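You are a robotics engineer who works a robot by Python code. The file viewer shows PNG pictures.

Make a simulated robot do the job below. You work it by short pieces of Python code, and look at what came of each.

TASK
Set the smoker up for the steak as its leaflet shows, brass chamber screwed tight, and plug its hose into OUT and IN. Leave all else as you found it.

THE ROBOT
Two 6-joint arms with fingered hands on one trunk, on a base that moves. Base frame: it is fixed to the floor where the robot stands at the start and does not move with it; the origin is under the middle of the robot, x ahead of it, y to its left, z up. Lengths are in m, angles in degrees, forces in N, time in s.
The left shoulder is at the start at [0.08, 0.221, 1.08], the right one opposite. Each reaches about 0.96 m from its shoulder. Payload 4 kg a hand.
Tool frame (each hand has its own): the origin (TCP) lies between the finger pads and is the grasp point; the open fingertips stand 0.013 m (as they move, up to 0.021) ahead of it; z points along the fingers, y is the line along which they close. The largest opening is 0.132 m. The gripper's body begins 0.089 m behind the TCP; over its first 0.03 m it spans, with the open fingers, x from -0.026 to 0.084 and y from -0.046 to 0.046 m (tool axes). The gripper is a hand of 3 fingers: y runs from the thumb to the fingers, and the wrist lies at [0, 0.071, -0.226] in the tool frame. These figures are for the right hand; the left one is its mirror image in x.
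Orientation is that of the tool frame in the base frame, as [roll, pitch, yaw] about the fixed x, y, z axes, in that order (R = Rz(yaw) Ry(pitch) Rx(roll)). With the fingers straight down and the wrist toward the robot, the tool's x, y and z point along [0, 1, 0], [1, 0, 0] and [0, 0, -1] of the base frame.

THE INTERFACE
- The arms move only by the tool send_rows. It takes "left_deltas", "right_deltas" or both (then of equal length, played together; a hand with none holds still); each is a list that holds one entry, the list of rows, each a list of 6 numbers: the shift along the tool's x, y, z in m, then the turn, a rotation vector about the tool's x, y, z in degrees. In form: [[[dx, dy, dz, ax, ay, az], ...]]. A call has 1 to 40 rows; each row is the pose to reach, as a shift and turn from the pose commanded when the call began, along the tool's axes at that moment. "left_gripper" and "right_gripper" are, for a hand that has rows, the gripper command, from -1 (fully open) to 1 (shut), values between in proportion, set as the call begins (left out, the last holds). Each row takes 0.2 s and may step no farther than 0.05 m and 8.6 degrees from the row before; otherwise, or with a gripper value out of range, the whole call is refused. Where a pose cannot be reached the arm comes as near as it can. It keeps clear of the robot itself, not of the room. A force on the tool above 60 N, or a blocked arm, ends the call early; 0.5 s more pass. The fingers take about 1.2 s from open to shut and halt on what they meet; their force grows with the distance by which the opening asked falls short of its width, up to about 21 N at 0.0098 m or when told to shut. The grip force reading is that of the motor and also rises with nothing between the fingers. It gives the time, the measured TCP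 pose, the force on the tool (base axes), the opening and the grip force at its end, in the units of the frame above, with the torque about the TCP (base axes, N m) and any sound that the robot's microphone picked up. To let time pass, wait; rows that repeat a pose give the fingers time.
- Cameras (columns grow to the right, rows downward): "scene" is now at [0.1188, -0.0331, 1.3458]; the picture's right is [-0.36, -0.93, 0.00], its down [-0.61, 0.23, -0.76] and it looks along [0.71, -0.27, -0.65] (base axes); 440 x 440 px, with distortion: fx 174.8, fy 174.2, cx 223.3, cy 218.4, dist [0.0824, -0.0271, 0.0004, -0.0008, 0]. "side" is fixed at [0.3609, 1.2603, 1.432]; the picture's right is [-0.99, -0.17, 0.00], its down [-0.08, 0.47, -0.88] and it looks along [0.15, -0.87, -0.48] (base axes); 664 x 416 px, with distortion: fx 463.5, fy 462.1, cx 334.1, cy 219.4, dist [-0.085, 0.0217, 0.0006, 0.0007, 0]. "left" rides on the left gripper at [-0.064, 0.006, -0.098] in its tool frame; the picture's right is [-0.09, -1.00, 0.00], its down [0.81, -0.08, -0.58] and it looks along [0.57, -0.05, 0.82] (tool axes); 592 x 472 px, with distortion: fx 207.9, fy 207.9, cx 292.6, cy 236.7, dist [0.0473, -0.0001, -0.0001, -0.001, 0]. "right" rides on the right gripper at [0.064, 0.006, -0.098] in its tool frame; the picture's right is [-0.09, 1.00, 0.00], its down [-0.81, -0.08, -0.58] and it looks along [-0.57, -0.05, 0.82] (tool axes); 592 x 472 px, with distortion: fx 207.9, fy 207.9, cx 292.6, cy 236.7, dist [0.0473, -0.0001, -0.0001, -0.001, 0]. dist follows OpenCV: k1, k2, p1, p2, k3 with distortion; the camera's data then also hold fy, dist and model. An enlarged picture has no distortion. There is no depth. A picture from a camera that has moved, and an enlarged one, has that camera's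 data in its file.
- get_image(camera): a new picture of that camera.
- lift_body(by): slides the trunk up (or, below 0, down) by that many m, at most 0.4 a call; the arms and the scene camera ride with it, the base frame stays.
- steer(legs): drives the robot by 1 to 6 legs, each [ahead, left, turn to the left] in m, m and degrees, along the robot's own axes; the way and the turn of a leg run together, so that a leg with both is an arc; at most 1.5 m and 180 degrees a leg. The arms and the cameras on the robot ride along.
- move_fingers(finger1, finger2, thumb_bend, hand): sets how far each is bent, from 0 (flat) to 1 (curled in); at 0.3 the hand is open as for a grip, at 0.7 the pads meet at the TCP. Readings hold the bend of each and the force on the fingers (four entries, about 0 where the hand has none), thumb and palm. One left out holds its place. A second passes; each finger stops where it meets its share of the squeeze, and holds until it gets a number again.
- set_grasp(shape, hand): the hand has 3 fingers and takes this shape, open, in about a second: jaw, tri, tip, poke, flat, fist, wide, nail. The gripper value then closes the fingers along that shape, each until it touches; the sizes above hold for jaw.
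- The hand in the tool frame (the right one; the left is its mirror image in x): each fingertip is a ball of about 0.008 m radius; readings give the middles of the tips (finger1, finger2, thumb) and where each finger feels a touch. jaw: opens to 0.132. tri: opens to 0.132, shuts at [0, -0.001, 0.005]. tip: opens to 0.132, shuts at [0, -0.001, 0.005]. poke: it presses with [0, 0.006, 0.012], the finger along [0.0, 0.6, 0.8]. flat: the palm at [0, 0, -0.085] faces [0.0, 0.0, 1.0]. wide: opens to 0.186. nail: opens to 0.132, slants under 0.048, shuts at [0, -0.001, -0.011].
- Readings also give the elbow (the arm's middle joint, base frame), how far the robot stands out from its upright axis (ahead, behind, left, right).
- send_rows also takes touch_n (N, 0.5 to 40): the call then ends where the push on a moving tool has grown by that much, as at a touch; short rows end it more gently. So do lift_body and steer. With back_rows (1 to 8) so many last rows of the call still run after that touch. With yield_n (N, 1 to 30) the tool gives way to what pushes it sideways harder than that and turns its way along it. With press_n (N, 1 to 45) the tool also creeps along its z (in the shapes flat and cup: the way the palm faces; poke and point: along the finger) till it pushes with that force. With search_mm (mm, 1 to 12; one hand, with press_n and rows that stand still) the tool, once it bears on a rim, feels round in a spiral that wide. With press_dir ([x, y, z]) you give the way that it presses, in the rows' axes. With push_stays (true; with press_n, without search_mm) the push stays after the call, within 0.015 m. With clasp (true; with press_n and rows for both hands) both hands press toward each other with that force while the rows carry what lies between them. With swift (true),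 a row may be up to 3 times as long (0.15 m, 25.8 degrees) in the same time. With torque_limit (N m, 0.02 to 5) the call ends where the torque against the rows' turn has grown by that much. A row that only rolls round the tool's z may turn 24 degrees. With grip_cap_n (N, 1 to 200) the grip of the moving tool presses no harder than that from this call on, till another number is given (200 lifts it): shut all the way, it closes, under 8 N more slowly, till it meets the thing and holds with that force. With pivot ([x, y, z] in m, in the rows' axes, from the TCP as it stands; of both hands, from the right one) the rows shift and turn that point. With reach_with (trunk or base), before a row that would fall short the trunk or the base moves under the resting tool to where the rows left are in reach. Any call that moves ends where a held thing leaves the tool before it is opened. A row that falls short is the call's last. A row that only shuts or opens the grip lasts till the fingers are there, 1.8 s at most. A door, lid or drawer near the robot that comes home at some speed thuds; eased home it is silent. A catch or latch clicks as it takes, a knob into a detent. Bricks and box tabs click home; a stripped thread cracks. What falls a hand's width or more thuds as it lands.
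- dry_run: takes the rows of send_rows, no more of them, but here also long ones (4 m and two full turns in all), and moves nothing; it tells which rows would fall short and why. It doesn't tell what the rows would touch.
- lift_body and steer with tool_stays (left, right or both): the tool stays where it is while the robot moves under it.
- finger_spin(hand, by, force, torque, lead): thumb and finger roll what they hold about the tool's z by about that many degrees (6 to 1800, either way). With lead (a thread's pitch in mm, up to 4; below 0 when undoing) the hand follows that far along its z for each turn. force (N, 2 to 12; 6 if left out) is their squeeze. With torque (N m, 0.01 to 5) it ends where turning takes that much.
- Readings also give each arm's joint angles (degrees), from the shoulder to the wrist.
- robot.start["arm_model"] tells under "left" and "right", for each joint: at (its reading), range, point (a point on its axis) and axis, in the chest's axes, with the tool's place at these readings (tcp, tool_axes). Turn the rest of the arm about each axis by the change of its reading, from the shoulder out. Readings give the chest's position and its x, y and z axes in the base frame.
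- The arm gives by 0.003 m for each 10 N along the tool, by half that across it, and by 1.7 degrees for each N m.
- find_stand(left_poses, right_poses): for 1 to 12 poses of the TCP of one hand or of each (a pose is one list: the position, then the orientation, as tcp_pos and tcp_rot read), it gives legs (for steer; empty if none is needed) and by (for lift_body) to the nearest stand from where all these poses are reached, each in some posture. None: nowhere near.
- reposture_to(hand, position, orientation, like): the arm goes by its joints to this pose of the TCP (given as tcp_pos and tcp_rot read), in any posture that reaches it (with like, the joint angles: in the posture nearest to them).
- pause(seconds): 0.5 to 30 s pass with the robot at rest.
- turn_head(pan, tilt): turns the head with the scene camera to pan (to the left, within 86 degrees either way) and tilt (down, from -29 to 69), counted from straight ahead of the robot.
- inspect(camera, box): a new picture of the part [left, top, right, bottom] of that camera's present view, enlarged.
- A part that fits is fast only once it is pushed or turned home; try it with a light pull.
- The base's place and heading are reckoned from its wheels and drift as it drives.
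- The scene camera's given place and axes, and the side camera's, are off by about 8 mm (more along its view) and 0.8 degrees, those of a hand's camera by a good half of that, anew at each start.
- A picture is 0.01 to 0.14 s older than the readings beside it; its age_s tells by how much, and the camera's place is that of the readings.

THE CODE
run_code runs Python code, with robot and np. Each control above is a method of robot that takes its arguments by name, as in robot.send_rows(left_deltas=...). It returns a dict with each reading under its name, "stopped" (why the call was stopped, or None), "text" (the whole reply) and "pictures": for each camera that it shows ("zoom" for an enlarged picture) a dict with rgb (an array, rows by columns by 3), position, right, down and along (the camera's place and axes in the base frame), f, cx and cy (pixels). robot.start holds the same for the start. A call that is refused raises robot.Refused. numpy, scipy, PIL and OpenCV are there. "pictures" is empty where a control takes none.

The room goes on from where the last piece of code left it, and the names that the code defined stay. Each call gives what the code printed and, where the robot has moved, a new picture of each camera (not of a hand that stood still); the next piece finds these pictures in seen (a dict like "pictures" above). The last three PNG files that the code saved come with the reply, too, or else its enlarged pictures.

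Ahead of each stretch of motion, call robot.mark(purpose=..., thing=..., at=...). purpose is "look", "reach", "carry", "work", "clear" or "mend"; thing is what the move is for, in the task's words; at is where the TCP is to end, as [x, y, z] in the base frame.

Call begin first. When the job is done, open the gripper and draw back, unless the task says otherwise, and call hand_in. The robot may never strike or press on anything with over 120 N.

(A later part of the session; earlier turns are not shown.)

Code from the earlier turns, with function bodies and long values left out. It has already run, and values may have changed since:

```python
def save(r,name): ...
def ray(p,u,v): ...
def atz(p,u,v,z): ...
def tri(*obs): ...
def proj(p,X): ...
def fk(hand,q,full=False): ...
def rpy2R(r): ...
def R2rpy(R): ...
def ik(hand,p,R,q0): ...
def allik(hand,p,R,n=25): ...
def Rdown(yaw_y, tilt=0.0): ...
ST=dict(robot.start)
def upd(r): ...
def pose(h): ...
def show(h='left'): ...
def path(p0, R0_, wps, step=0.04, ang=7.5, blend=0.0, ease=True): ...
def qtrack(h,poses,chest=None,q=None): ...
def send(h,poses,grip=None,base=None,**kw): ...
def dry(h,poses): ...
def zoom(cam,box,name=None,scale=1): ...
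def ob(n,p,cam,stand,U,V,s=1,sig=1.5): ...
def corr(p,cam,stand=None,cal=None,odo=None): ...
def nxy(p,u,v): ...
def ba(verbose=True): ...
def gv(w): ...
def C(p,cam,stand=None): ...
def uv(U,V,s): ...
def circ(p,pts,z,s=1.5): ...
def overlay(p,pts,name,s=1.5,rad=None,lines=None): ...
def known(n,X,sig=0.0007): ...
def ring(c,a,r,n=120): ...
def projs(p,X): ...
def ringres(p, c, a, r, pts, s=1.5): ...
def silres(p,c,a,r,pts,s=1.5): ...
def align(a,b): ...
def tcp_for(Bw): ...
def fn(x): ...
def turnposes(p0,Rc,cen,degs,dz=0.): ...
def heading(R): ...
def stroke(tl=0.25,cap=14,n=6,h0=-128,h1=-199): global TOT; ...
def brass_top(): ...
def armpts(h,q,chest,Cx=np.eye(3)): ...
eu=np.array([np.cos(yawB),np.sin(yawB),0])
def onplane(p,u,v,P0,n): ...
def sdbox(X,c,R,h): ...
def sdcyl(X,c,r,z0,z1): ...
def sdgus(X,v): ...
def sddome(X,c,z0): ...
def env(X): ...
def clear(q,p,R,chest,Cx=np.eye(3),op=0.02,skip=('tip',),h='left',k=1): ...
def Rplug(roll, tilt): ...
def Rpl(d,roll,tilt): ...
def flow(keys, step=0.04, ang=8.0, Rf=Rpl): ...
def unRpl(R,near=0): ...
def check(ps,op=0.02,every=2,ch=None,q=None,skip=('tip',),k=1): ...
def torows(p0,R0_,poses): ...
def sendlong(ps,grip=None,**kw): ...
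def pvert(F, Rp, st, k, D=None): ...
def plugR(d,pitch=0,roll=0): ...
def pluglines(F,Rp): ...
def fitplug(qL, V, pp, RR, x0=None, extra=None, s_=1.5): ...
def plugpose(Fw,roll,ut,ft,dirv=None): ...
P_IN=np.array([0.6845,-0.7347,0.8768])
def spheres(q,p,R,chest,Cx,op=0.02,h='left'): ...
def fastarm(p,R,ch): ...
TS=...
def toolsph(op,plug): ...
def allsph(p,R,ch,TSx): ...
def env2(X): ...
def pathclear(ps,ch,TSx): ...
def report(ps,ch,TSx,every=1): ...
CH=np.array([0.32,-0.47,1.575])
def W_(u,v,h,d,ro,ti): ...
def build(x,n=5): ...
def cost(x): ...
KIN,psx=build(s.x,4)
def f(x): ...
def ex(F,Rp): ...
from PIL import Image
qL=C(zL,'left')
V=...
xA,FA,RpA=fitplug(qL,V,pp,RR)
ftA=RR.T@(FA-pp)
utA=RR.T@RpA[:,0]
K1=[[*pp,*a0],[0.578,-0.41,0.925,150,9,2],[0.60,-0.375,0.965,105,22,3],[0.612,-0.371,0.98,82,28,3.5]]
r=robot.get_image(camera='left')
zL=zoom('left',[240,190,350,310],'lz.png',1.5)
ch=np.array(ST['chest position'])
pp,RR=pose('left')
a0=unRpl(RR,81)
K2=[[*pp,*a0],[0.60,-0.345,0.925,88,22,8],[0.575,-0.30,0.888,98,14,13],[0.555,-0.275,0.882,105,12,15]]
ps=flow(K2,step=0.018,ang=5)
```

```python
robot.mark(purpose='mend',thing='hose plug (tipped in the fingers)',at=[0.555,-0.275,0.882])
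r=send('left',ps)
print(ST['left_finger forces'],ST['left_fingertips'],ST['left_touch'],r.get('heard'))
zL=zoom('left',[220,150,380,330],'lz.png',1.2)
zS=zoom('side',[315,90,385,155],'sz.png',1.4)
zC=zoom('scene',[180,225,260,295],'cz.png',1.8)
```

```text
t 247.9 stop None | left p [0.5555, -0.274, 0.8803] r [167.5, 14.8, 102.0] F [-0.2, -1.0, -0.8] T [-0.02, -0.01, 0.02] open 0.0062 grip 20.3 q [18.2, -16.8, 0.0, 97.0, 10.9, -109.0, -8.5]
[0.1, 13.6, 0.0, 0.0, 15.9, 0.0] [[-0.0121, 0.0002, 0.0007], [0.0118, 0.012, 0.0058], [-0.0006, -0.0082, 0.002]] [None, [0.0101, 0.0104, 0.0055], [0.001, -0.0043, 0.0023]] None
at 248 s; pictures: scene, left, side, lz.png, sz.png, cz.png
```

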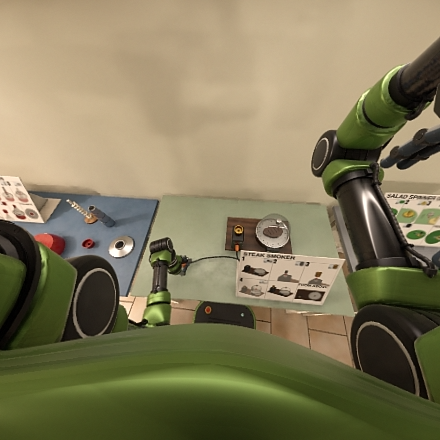

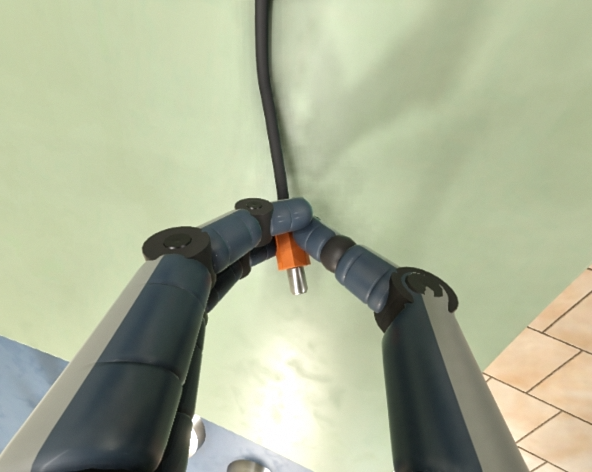

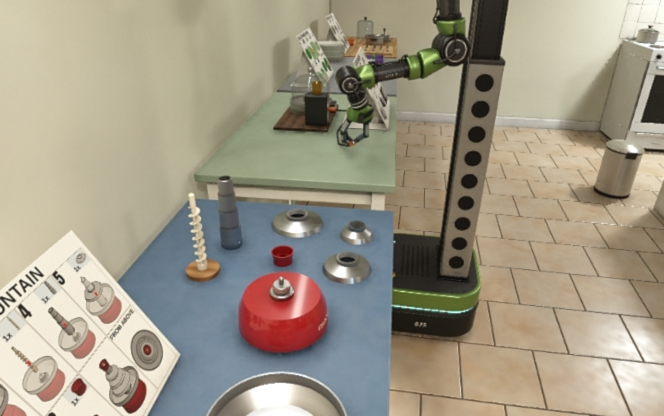

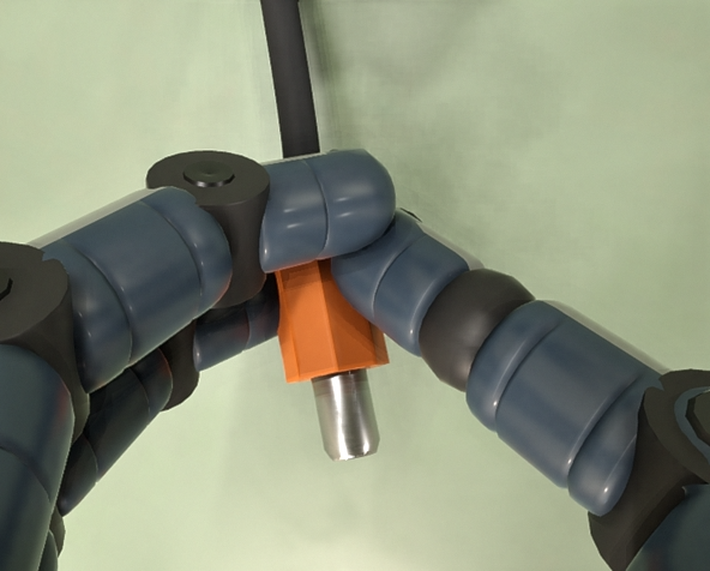

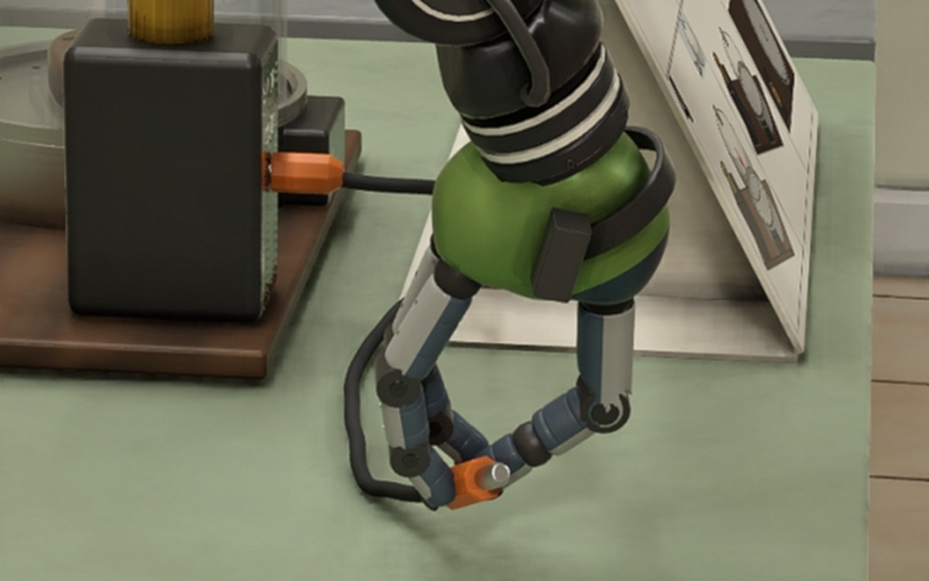

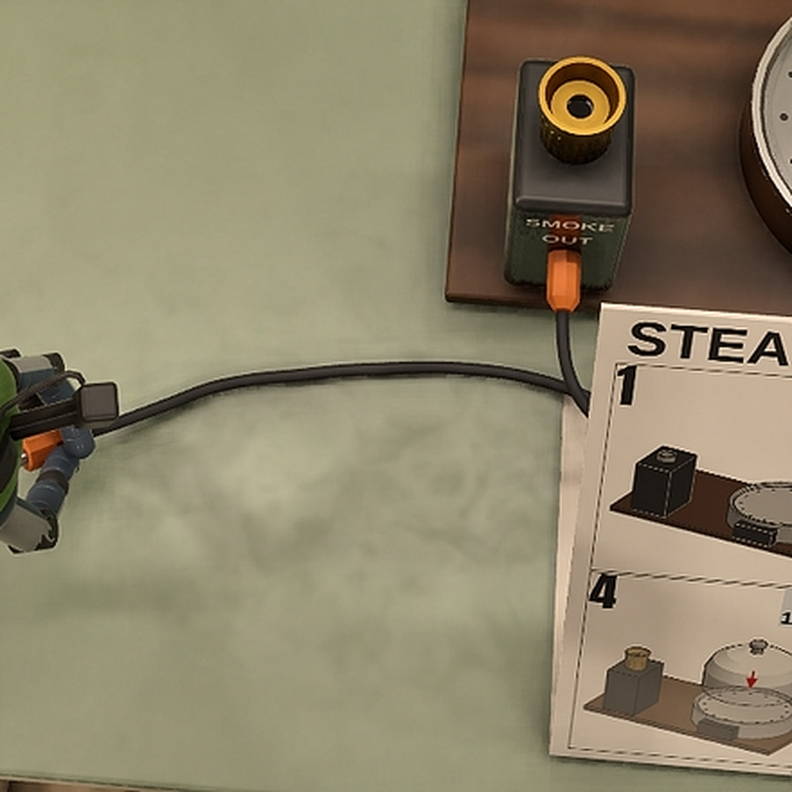

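```python
pp,RR=pose('left'); a0=unRpl(RR,100)
K2=[[*pp,*a0],[0.541,-0.252,0.873,106,10,15],[0.530,-0.238,0.861,108,8,14]]
ps=flow(K2,step=0.008,ang=3); print(len(ps)); check(ps,op=0.015,every=3,k=2)
robot.mark(purpose='mend',thing='hose plug (lay down to grip anew)',at=[0.530,-0.238,0.861])
r=send('left',ps,touch_n=4)
print(ST['left_finger forces'],ST['left_fingertips'],ST['left_touch'],r.get('heard'))
zS=zoom('side',[315,90,385,155],'sz.png',1.4)
zC=zoom('scene',[170,225,260,295],'cz.png',1.8)
```

```text
8
0 [ 0.554 -0.271  0.88 ] [  19  -16   97   11 -109   -9] 0.0 [(0.028, 'table', 'finger'), (0.213, 'smoker', 'cam')]
3 [ 0.543 -0.254  0.874] [  23  -16   95    9 -111  -13] 0.0 [(0.023, 'table', 'finger'), (0.231, 'smoker', 'cam')]
6 [ 0.532 -0.24   0.863] [  26  -15   92    7 -111  -14] 0.0 [(0.013, 'table', 'finger'), (0.245, 'smoker', 'cam')]
7 [ 0.53  -0.238  0.861] [  27  -15   92    7 -111  -14] 0.0 [(0.011, 'table', 'finger'), (0.246, 'smoker', 'cam')]
worst (0.011, 'table', 'finger')
t 250.4 stop None | left p [0.5319, -0.2413, 0.8603] r [171.8, 14.3, 105.8] F [0.6, -1.3, 0.8] T [-0.06, -0.04, -0.02] open 0.0058 grip 20.1 q [26.5, -15.1, 0.0, 91.8, 6.9, -110.5, -14.0]
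[0.1, 13.8, 0.0, 0.0, 16.6, 0.0] [[-0.0124, -0.0003, 0.0003], [0.0119, 0.0127, 0.0059], [-0.0006, -0.0082, 0.002]] [None, [0.0104, 0.0096, 0.005], [0.0004, -0.0045, 0.002]] None
at 251 s; pictures: scene, left, side, sz.png, cz.png
```

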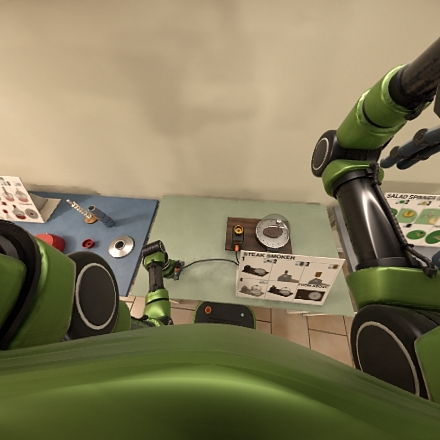

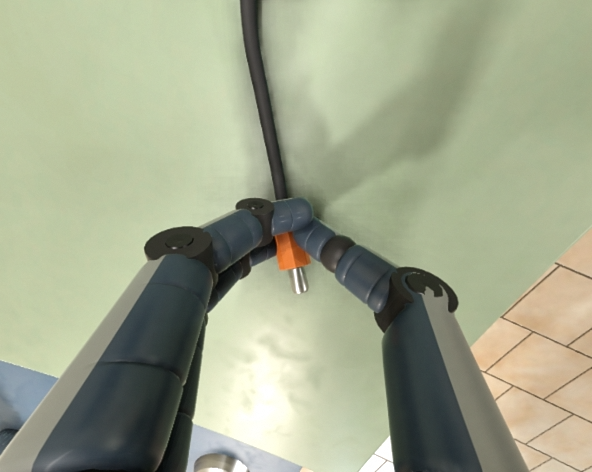

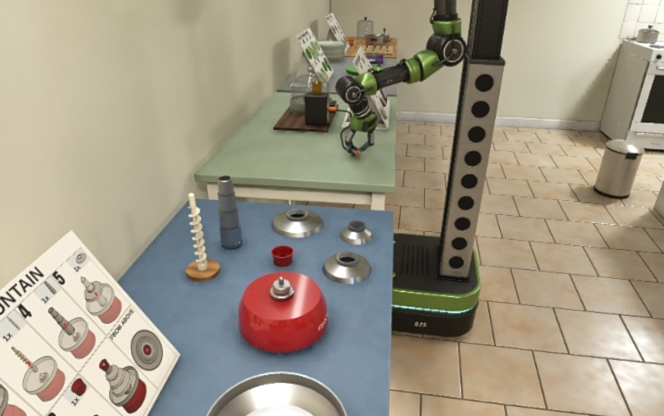

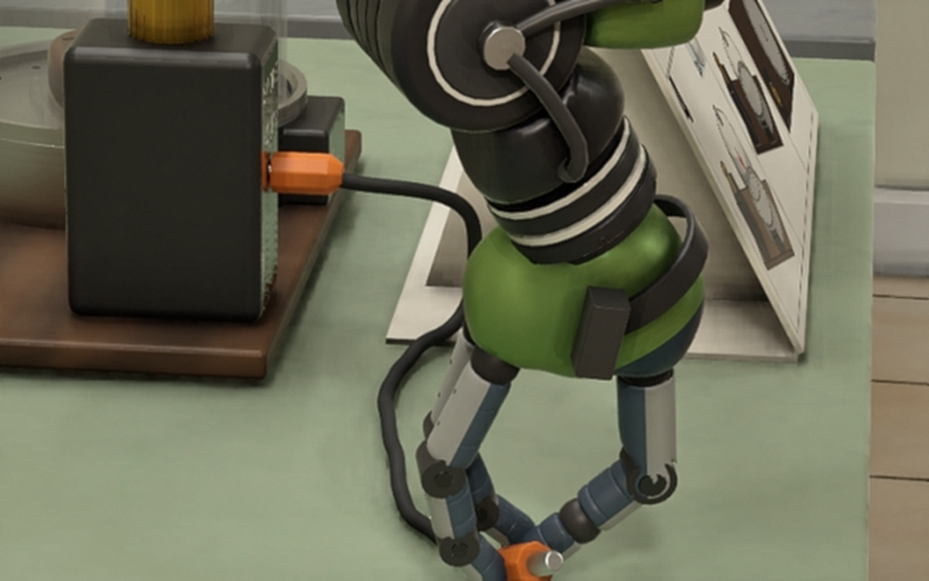

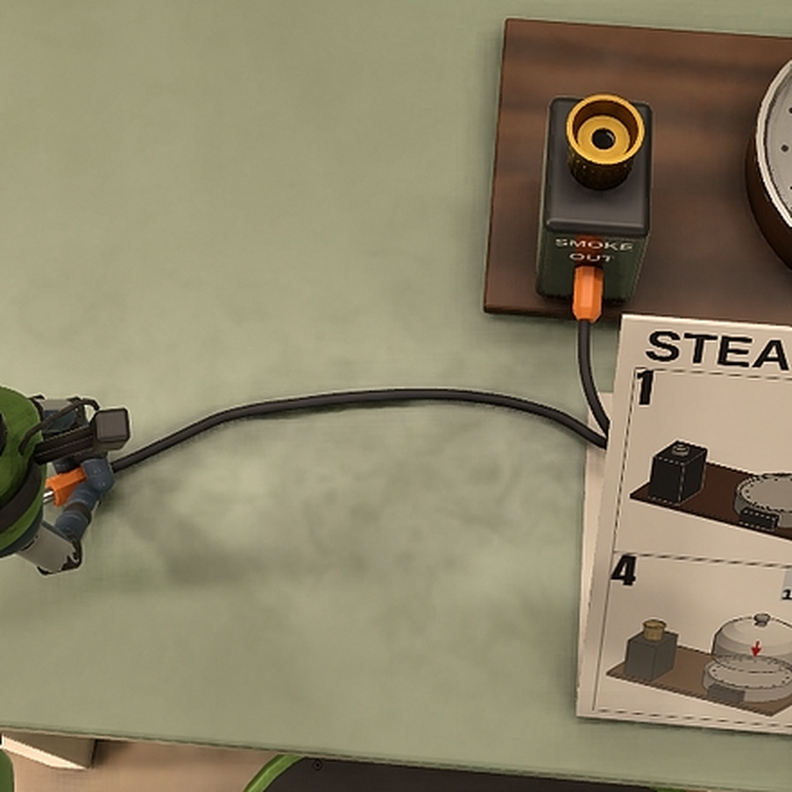

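```python
pp,RR=pose('left'); a0=unRpl(RR,105)
ps=[(pp,RR)]*2+path(pp,RR,[(pp+[0,0,0.010],Rpl(a0[0]+4,4,4))],step=0.01,ang=4,ease=False)
print(len(ps)); check(ps,op=0.05,every=2,k=1)
r=send('left',ps,grip=gv(0.05))
print(ST['left_finger forces'],ST['left_fingertips'],ST['left_touch'],r.get('heard'))
zL=zoom('left',[220,170,380,330],'lz.png',1.5)
zS=zoom('side',[315,95,385,165],'sz.png',1.4)
zC=zoom('scene',[165,225,260,295],'cz.png',1.8)
```

```text
6
0 [ 0.532 -0.241  0.86 ] [  26  -15   92    7 -110  -14] 0.0 [(0.008, 'table', 'finger')]
2 [ 0.532 -0.241  0.863] [  24  -15   92    7 -111   -9] 0.0 [(0.011, 'table', 'finger')]
4 [ 0.532 -0.241  0.868] [  20  -14   93    6 -114   -1] 0.0 [(0.018, 'table', 'finger')]
5 [ 0.532 -0.241  0.87 ] [  18  -14   93    6 -115    3] 0.0 [(0.021, 'table', 'finger')]
worst (0.008, 'table', 'finger')
t 253.3 stop None | left p [0.532, -0.2392, 0.8695] r [175.7, 3.6, 111.7] F [0.6, 0.4, 0.5] T [0.0, 0.0, 0.02] open 0.0511 grip 0.0 q [18.6, -14.3, 0.0, 93.5, 5.5, -114.6, 3.1]
[0.0, 0.1, 0.0, 0.0, 0.1, 0.0] [[-0.0123, 0.0331, 0.0054], [0.0119, 0.0333, 0.0056], [0.0001, -0.0356, 0.0042]] [None, [0.0104, 0.0096, 0.005], [0.0004, -0.0045, 0.002]] None
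at 253 s; pictures: scene, left, side, lz.png, sz.png, cz.png
```

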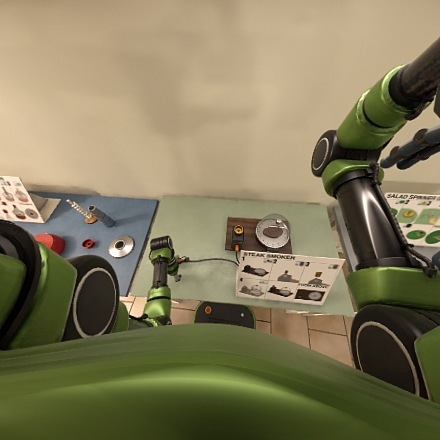

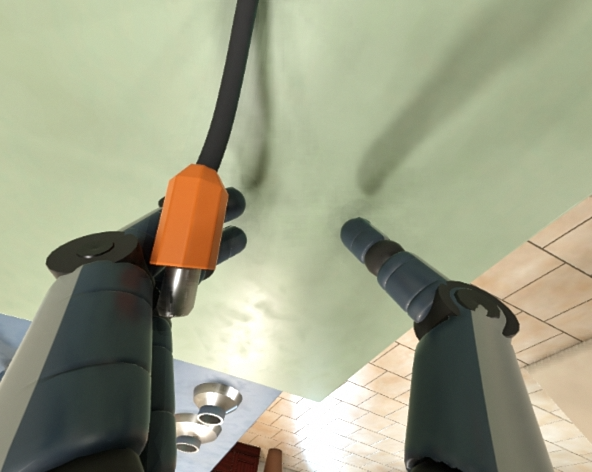

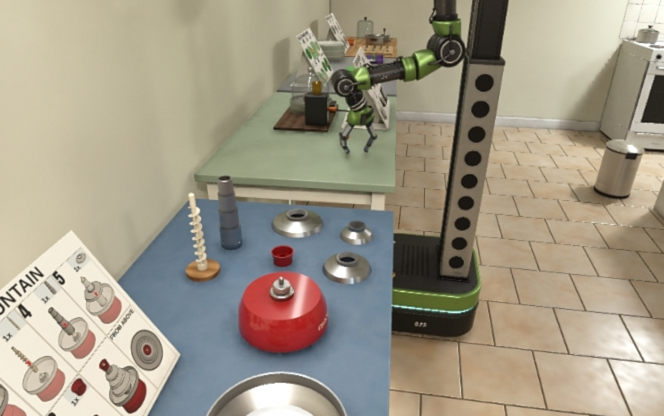

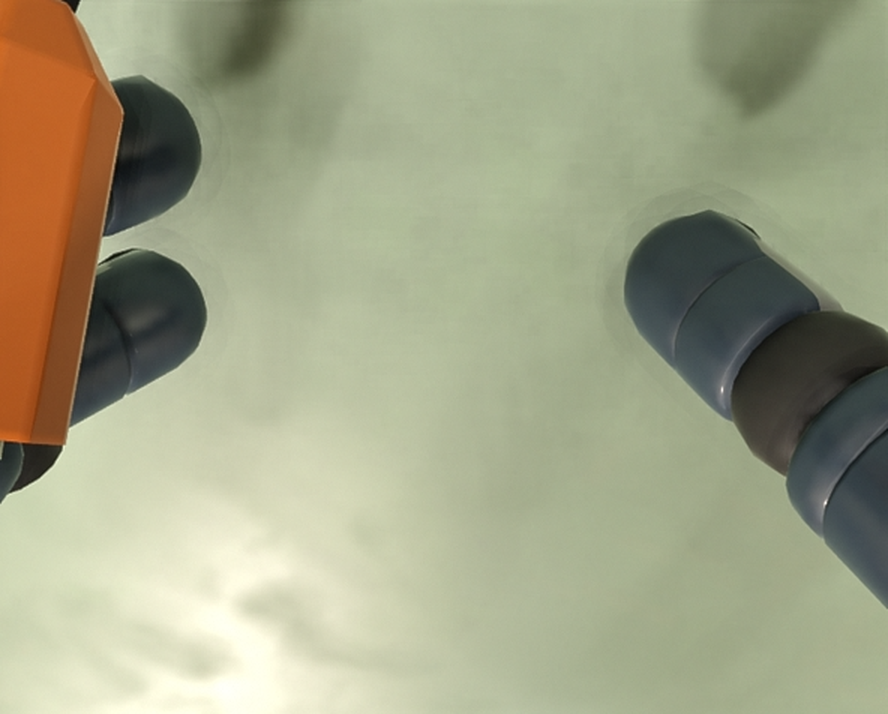

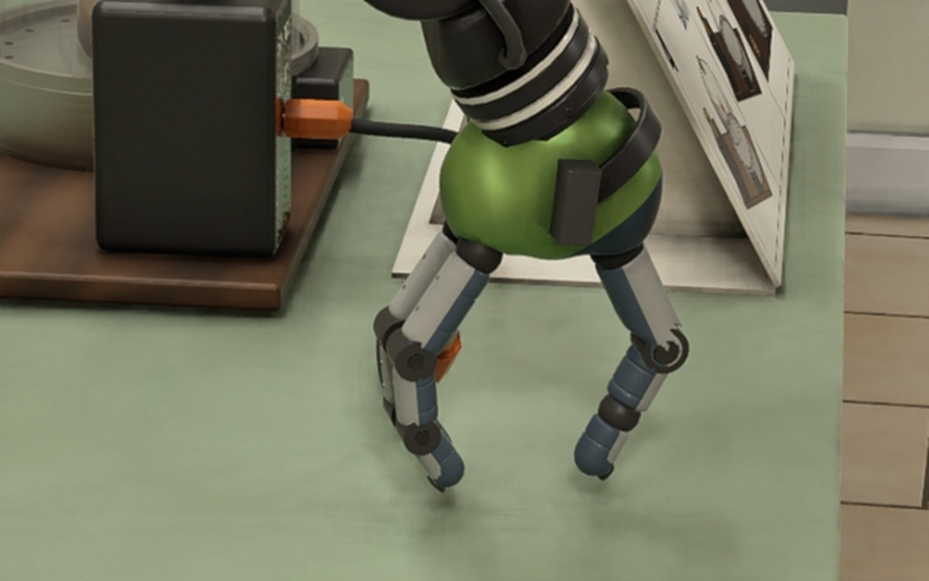

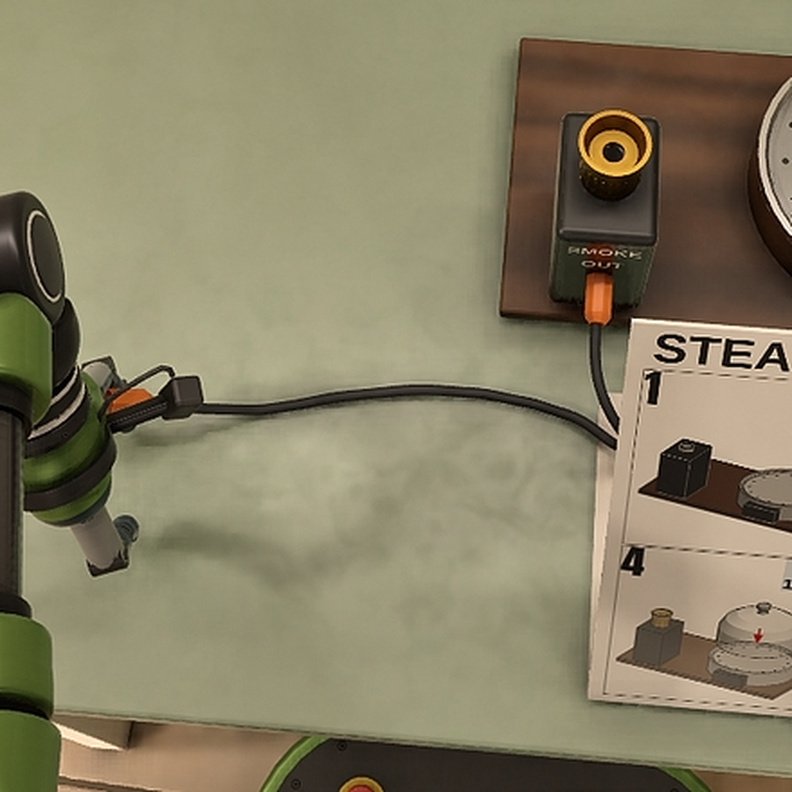

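```python
zL=zoom('left',[110,150,290,330],'lz.png',1.5)
print(zL['rgb'].shape)
zS=zoom('side',[335,115,380,155],'sz.png',1.4)
```

```text
(476, 592, 3)
at 253 s; pictures: lz.png, sz.png
```

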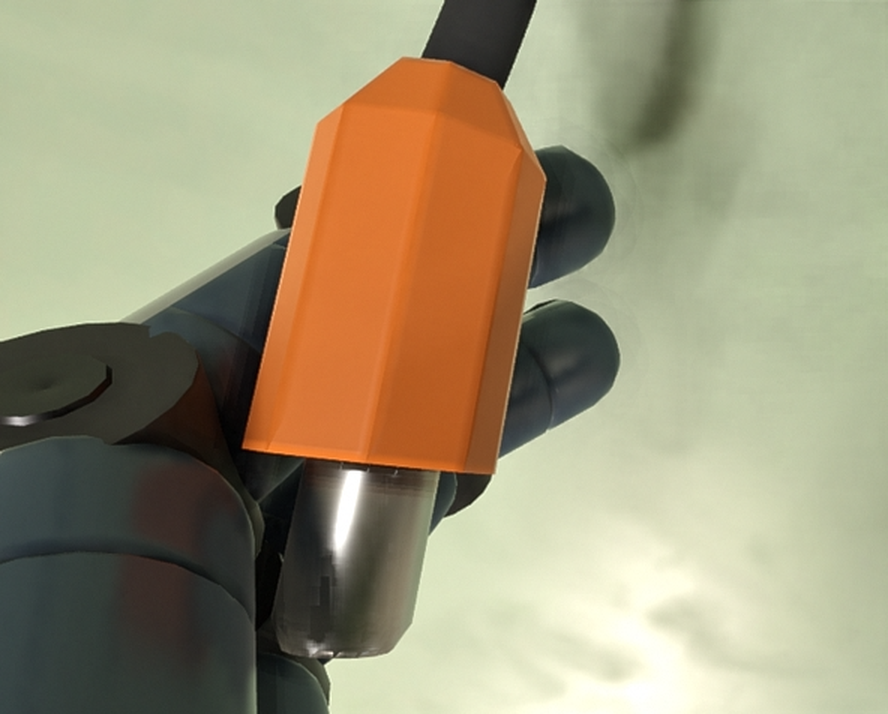

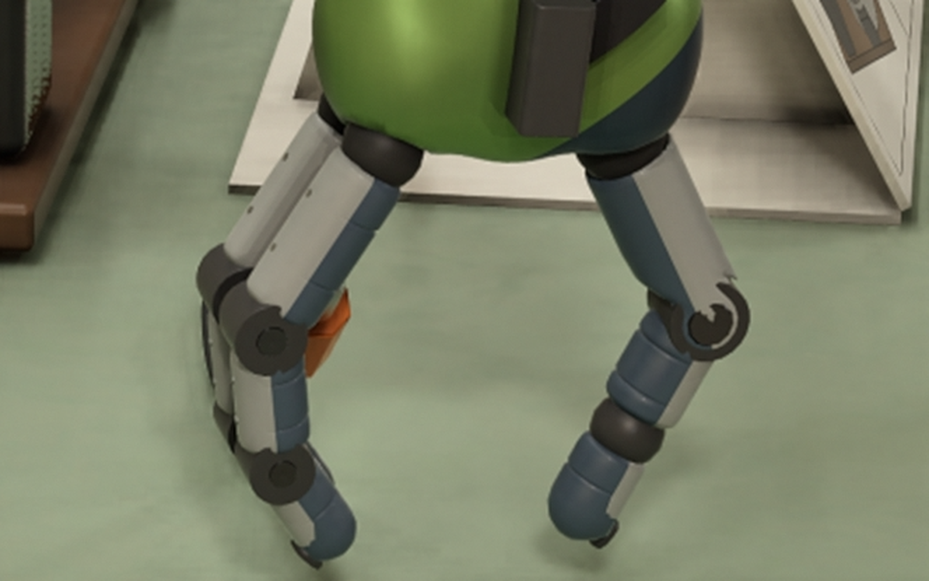

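```python
pp,RR=pose('left'); qL=C(zL,'left')
V={('f',-2):(244,447),('f',-1):(267,451),('f',1):(367,462),('f',2):(465,472),('f',3):(495,473),('r',-2):(318,123),('r',-1):(343,104),('r',1):(437,111),('r',2):(521,150),('r',3):(546,181)}
xA,FA,RpA=fitplug(qL,V,pp,RR,x0=[-0.02,0.03,-0.05,0,-30,0])
print(FA,RpA[:,0],'tip',FA+0.014*RpA[:,0],'tool tip',RR.T@(FA+0.014*RpA[:,0]-pp),'tail',FA-0.033*RpA[:,0])
qC=C(zC,'scene')
for U,V_ in ((200,408),(260,408),(330,398),(420,388),(500,395),(560,413),(612,443)):
    print((U,V_),atz(qC,uv(U,V_,1.8),0.845).round(3)) 
```

```text
plug in tool [-0.0114  0.0348 -0.0429] [  4.  -45.3  -2.6] res 2.8
[ 0.56434567 -0.23545463  0.91549945] [-0.29531964  0.68468743  0.66632532] tip [ 0.5602112 -0.225869   0.924828 ] tool tip [-0.00152267  0.03520282 -0.0528509 ] tail [ 0.57409122 -0.25804931  0.89351071]
Traceback (most recent call last):
  File "code103", line 7, in <module>
    print((U,V_),atz(qC,uv(U,V_,1.8),0.845).round(3))
                 ~~~^^^^^^^^^^^^^^^^^^^^^^^
TypeError: atz() missing 1 required positional argument: 'z'
at 253 s; pictures: none, as the robot has not moved
```

```python
pp,RR=pose('left'); a0=unRpl(RR,110)
tg=np.array([0.545,-0.195,0.878])
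robot.mark(purpose='mend',thing='hose plug (let it settle)',at=tg.tolist())
ps=flow([[*pp,*a0],[*tg,100,8,4]],step=0.012,ang=4); print(len(ps)); check(ps,op=0.05,every=2,k=1)
r=send('left',ps)
print(ST['left_finger forces'],r.get('heard'))
zS=zoom('side',[300,95,385,170],'sz.png',1.4)
zC=zoom('scene',[150,215,260,295],'cz.png',1.8)
```

```text
5
0 [ 0.534 -0.234  0.871] [  19  -14   93    4 -115    1] 0.0 [(0.021, 'table', 'finger')]
2 [ 0.54  -0.212  0.875] [  22  -13   93   -1 -114   -9] 0.0 [(0.024, 'table', 'finger')]
4 [ 0.545 -0.195  0.878] [  24  -12   94   -5 -113  -16] 0.0 [(0.026, 'table', 'finger')]
worst (0.021, 'table', 'finger')
t 254.9 stop None | left p [0.544, -0.194, 0.8771] r [172.5, 4.2, 99.5] F [0.4, -0.7, 0.5] T [0.01, 0.02, 0.0] open 0.0511 grip 0.1 q [24.8, -12.2, 0.0, 93.4, -4.8, -113.4, -16.8]
[0.1, 0.0, 0.0, 0.0, 0.0, 0.0] None
at 256 s; pictures: scene, left, side, sz.png, cz.png
```

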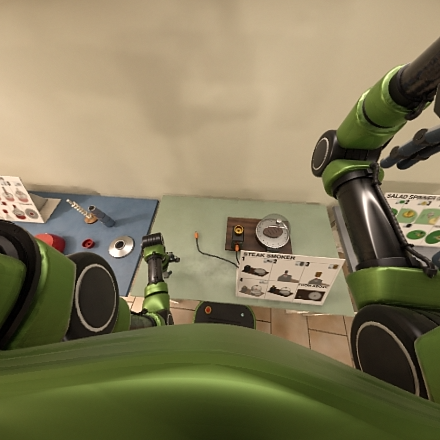

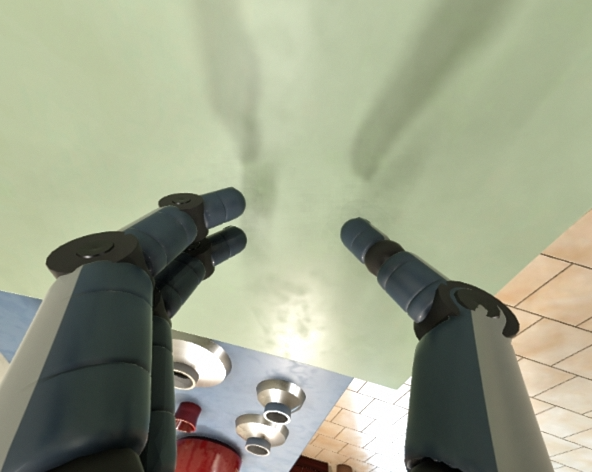

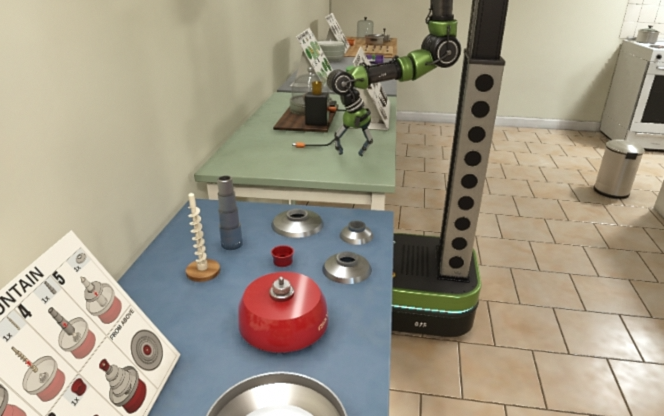

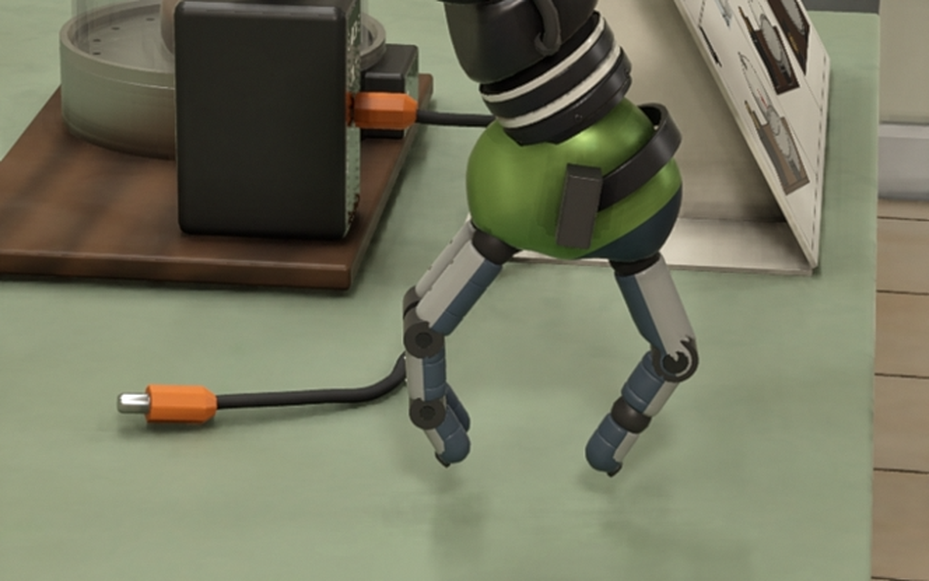

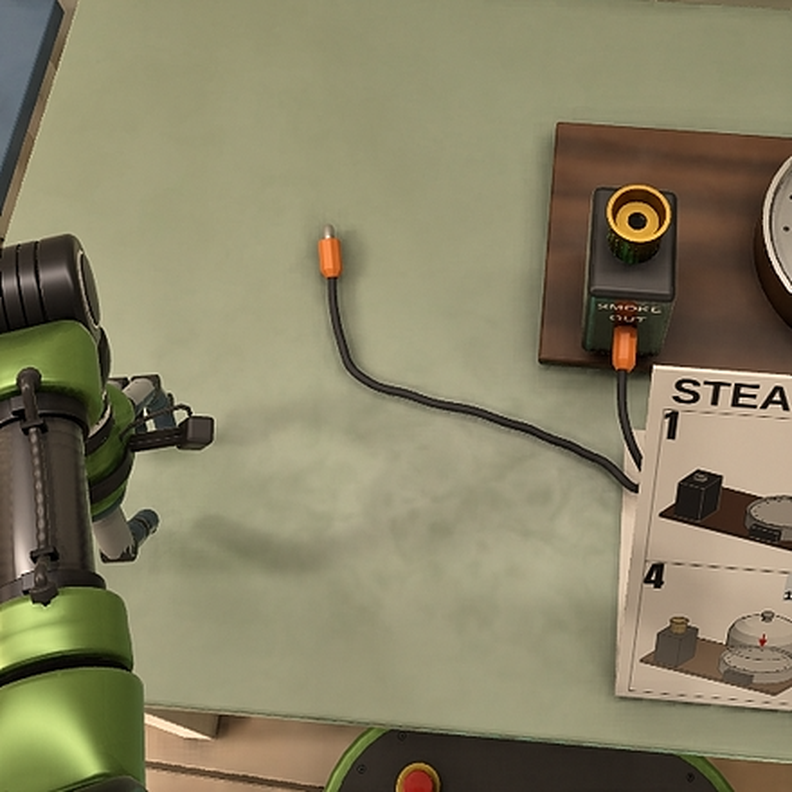

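```python
zS=zoom('side',[288,135,318,155],'sz.png',1.4)
zC=zoom('scene',[187,230,207,248],'cz.png',1.8)
print(CH, TS)
```

```text
[ 0.32  -0.47   1.575] [('j7', array([ 0.      ,  0.042065, -0.19153 ]), 0.038), ('j7', array([ 0.      ,  0.016345, -0.16089 ]), 0.033), ('palm', array([ 0.   , -0.015, -0.125]), 0.036), ('palm', array([ 0.   ,  0.018, -0.115]), 0.034), ('cam', array([-0.072,  0.006, -0.108]), 0.018), ('cam', array([-0.05,  0.  , -0.13]), 0.014), ('cam', array([-0.062,  0.003, -0.138]), 0.008), ('clamp', array([ 0.036, -0.005, -0.128]), 0.013)]
at 256 s; pictures: sz.png, cz.png
```

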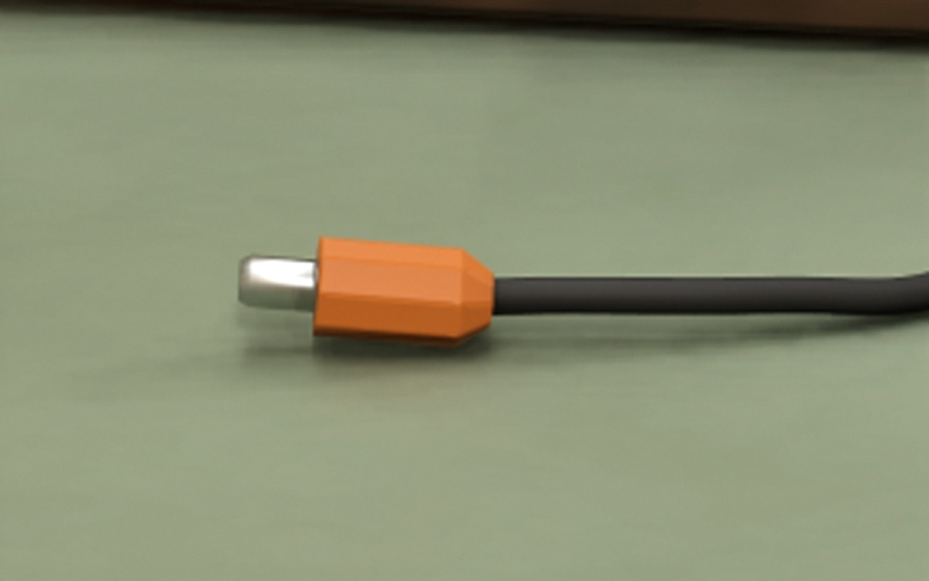

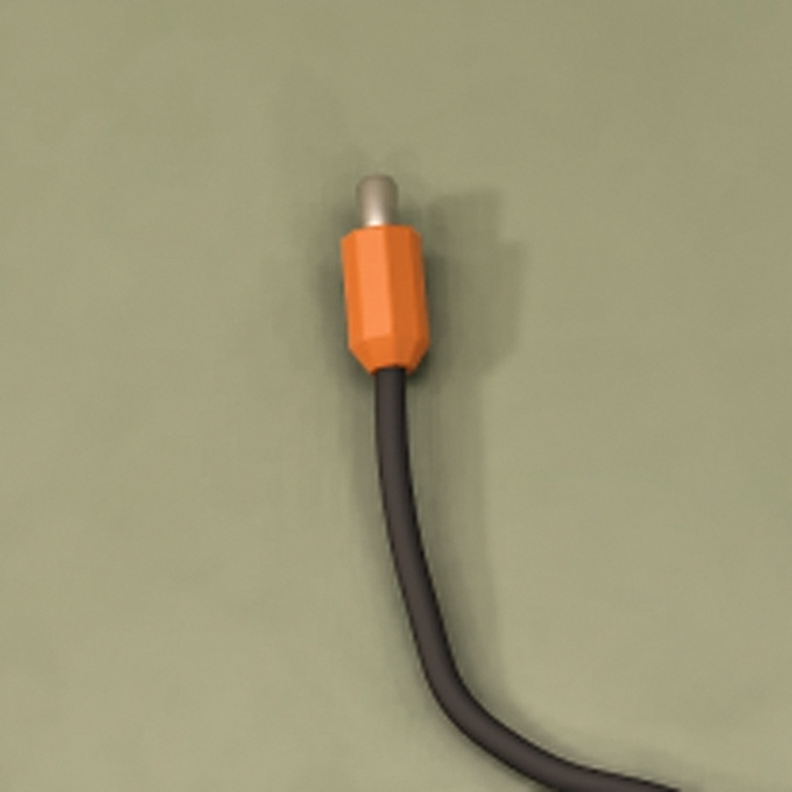

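```python
qS=C(zS,'side',0); qC=C(zC,'scene')
P_={}
for n,s_,c_ in (('tip',(238,280),(376,182)),('face',(316,286),(380,238)),('tail',(494,294),(390,366))):
    P_[n]=tri((qS,*uv(*s_,1.4)),(qC,*uv(*c_,1.8))); print(n,P_[n],atz(qS,*uv(*s_,1.4),0.849).round(4),atz(qC,*uv(*c_,1.8),0.849).round(4))
d_=P_['tip'][0]-P_['tail'][0]; print(np.degrees(np.arctan2(d_[1],d_[0])),np.degrees(np.arcsin(d_[2]/np.linalg.norm(d_))),np.linalg.norm(d_))
for ch in ([0.235,-0.51,1.575],[0.35,-0.455,1.575],[0.32,-0.47,1.575]):
    print(ch,np.round(fastarm(P_['face'][0]-[0.015,0,-0.005],Rpl(8,3,0),np.array(ch))[5:],3))
print(KIN)
```

```text
tip (array([ 0.7709, -0.2826,  0.8535]), [0.0005, 0.0005]) [ 0.7747 -0.2952  0.849 ] [ 0.7725 -0.2817  0.849 ]
face (array([ 0.7575, -0.2861,  0.8521]), [0.0002, 0.0002]) [ 0.7599 -0.2948  0.849 ] [ 0.7587 -0.2854  0.849 ]
tail (array([ 0.7269, -0.2942,  0.8501]), [0.0005, 0.0005]) [ 0.727  -0.2968  0.849 ] [ 0.7279 -0.2939  0.849 ]
14.769198530291623 4.273181718566028 0.0456302531222434
[0.235, -0.51, 1.575] [85.892  0.657]
[0.35, -0.455, 1.575] [95.193  0.595]
[0.32, -0.47, 1.575] [92.925  0.609]
[[-0.035       0.3         0.14        5.         38.          6.        ]
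 [-0.0243427   0.18539599  0.16155473 -1.73397786 41.04231     7.11612044]
 [-0.01023008  0.09704569  0.1452623  -6.10906574 37.87434401 13.2532311 ]
 [-0.0264841   0.06044567  0.08495899 -4.57235006 30.88345579 22.01924335]
 [-0.06962735  0.03775075  0.04073496 -1.80236955 26.68715671 28.28733246]
 [-0.04144391  0.00222632  0.00659669  0.10322234 24.09539089  4.99027785]]
at 256 s; pictures: none, as the robot has not moved
```

```python
ftA=np.array([0.0158,0.0,0.0043]); 
for lean in (2,5):
    utA=np.array([np.cos(np.radians(lean)),0,-np.sin(np.radians(lean))]); TSx=toolsph(0.016,False)
    for ch in ([0.32,-0.47,1.575],[0.35,-0.455,1.575],[0.35,-0.49,1.575],[0.37,-0.47,1.575]):
        for roll in (18,23,28):
            ps=[plugpose(P_IN-eu*g,roll,utA,ftA) for g in (0.017,0.008,0.002)]
            Dm,j6,D,en,sn=pathclear(ps,np.array(ch),TSx)
            print(lean,ch,roll,'j6',j6.round(0),'D',D.max().round(3),{k:Dm[en.index(k)].min(1).round(3).tolist() for k in ('leaf','dome','plate')},sn[Dm[en.index('leaf'),0].argmin()],sn[Dm[en.index('dome'),2].argmin()])
```

```text
2 [0.32, -0.47, 1.575] 18 j6 [86. 84. 83.] D 0.718 {'leaf': [0.001, 0.009, 0.015], 'dome': [0.023, 0.016, 0.011], 'plate': [0.027, 0.018, 0.012]} wrist clamp
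2 [0.32, -0.47, 1.575] 23 j6 [86. 85. 84.] D 0.705 {'leaf': [0.001, 0.008, 0.013], 'dome': [0.026, 0.019, 0.014], 'plate': [0.026, 0.018, 0.012]} wrist clamp
2 [0.32, -0.47, 1.575] 28 j6 [84. 83. 83.] D 0.693 {'leaf': [-0.003, 0.004, 0.009], 'dome': [0.03, 0.022, 0.016], 'plate': [0.026, 0.017, 0.011]} fore finger
2 [0.35, -0.455, 1.575] 18 j6 [86. 85. 83.] D 0.718 {'leaf': [0.0, 0.009, 0.015], 'dome': [0.023, 0.016, 0.011], 'plate': [0.027, 0.018, 0.012]} wrist clamp
2 [0.35, -0.455, 1.575] 23 j6 [86. 86. 85.] D 0.704 {'leaf': [0.0, 0.009, 0.015], 'dome': [0.026, 0.019, 0.014], 'plate': [0.026, 0.018, 0.012]} wrist clamp
2 [0.35, -0.455, 1.575] 28 j6 [84. 84. 83.] D 0.692 {'leaf': [-0.001, 0.006, 0.011], 'dome': [0.03, 0.022, 0.016], 'plate': [0.026, 0.017, 0.011]} fore finger
2 [0.35, -0.49, 1.575] 18 j6 [94. 93. 92.] D 0.694 {'leaf': [0.001, 0.009, 0.014], 'dome': [0.023, 0.016, 0.011], 'plate': [0.027, 0.018, 0.012]} wrist clamp
2 [0.35, -0.49, 1.575] 23 j6 [91. 91. 90.] D 0.681 {'leaf': [-0.001, 0.006, 0.011], 'dome': [0.026, 0.019, 0.014], 'plate': [0.026, 0.018, 0.012]} fore clamp
2 [0.35, -0.49, 1.575] 28 j6 [88. 87. 87.] D 0.669 {'leaf': [-0.005, 0.003, 0.008], 'dome': [0.03, 0.022, 0.016], 'plate': [0.026, 0.017, 0.011]} fore finger
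2 [0.37, -0.47, 1.575] 18 j6 [92. 91. 91.] D 0.701 {'leaf': [0.0, 0.009, 0.015], 'dome': [0.023, 0.016, 0.011], 'plate': [0.027, 0.018, 0.012]} wrist clamp
2 [0.37, -0.47, 1.575] 23 j6 [90. 90. 89.] D 0.687 {'leaf': [0.0, 0.009, 0.014], 'dome': [0.026, 0.019, 0.014], 'plate': [0.026, 0.018, 0.012]} wrist clamp
2 [0.37, -0.47, 1.575] 28 j6 [87. 87. 86.] D 0.675 {'leaf': [-0.002, 0.006, 0.011], 'dome': [0.03, 0.022, 0.016], 'plate': [0.026, 0.017, 0.011]} fore finger
5 [0.32, -0.47, 1.575] 18 j6 [84. 81. 79.] D 0.723 {'leaf': [0.013, 0.022, 0.027], 'dome': [0.017, 0.01, 0.005], 'plate': [0.026, 0.017, 0.011]} wrist clamp
5 [0.32, -0.47, 1.575] 23 j6 [86. 85. 84.] D 0.709 {'leaf': [0.011, 0.018, 0.024], 'dome': [0.02, 0.013, 0.008], 'plate': [0.026, 0.017, 0.011]} fore clamp
5 [0.32, -0.47, 1.575] 28 j6 [84. 83. 83.] D 0.698 {'leaf': [0.006, 0.014, 0.019], 'dome': [0.024, 0.017, 0.011], 'plate': [0.025, 0.016, 0.011]} fore palm
5 [0.35, -0.455, 1.575] 18 j6 [85. 83. 79.] D 0.722 {'leaf': [0.012, 0.021, 0.027], 'dome': [0.017, 0.01, 0.005], 'plate': [0.026, 0.017, 0.011]} wrist clamp
5 [0.35, -0.455, 1.575] 23 j6 [86. 85. 85.] D 0.708 {'leaf': [0.012, 0.021, 0.026], 'dome': [0.02, 0.013, 0.008], 'plate': [0.026, 0.017, 0.011]} wrist clamp
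5 [0.35, -0.455, 1.575] 28 j6 [85. 84. 83.] D 0.696 {'leaf': [0.009, 0.017, 0.022], 'dome': [0.024, 0.017, 0.011], 'plate': [0.025, 0.016, 0.011]} fore palm
5 [0.35, -0.49, 1.575] 18 j6 [94. 93. 92.] D 0.698 {'leaf': [0.012, 0.019, 0.024], 'dome': [0.017, 0.01, 0.005], 'plate': [0.026, 0.017, 0.011]} fore clamp
5 [0.35, -0.49, 1.575] 23 j6 [91. 91. 90.] D 0.685 {'leaf': [0.008, 0.016, 0.021], 'dome': [0.02, 0.013, 0.008], 'plate': [0.026, 0.017, 0.011]} fore clamp
5 [0.35, -0.49, 1.575] 28 j6 [88. 88. 88.] D 0.673 {'leaf': [0.005, 0.012, 0.015], 'dome': [0.024, 0.017, 0.011], 'plate': [0.025, 0.016, 0.011]} fore palm
5 [0.37, -0.47, 1.575] 18 j6 [92. 91. 91.] D 0.704 {'leaf': [0.012, 0.021, 0.027], 'dome': [0.017, 0.01, 0.005], 'plate': [0.026, 0.017, 0.011]} wrist clamp
5 [0.37, -0.47, 1.575] 23 j6 [90. 90. 89.] D 0.691 {'leaf': [0.012, 0.019, 0.024], 'dome': [0.02, 0.013, 0.008], 'plate': [0.026, 0.017, 0.011]} fore clamp
5 [0.37, -0.47, 1.575] 28 j6 [88. 87. 87.] D 0.679 {'leaf': [0.008, 0.016, 0.021], 'dome': [0.024, 0.017, 0.011], 'plate': [0.025, 0.016, 0.011]} fore palm
at 256 s; pictures: none, as the robot has not moved
```

```python
zB0=zoom('scene',[218,208,302,272],'b0.png',2)
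robot.mark(purpose='reach',thing='hose plug for IN (stand that also reaches IN)',at=[0.658,-0.139,0.877])
r=upd(robot.steer(legs=[[0.114,0.057,0]])); show(); print(r['stopped'],r.get('heard'),ST['robot x, y, heading'],ST['chest position'])
p=robot.get_image(camera='scene'); Image.fromarray(p['pictures']['scene']['rgb']).resize((880,880),Image.LANCZOS).save('sc.png')
zB1=zoom('scene',[230,230,314,294],'b1.png',2)
```

```text
t 258.2 stop None | left p [0.6517, -0.1368, 0.8789] r [172.3, 4.2, 99.6] F [-0.2, -0.6, 0.4] T [-0.02, 0.02, 0.04] open 0.0511 grip 0.0 q [24.8, -12.3, 0.0, 93.5, -4.8, -113.4, -16.7]
None None [0.3414, -0.4542, -0.2] [0.3443, -0.4536, 1.5746]
at 258 s; pictures: scene, right, left, side, b0.png, sc.png, b1.png
```

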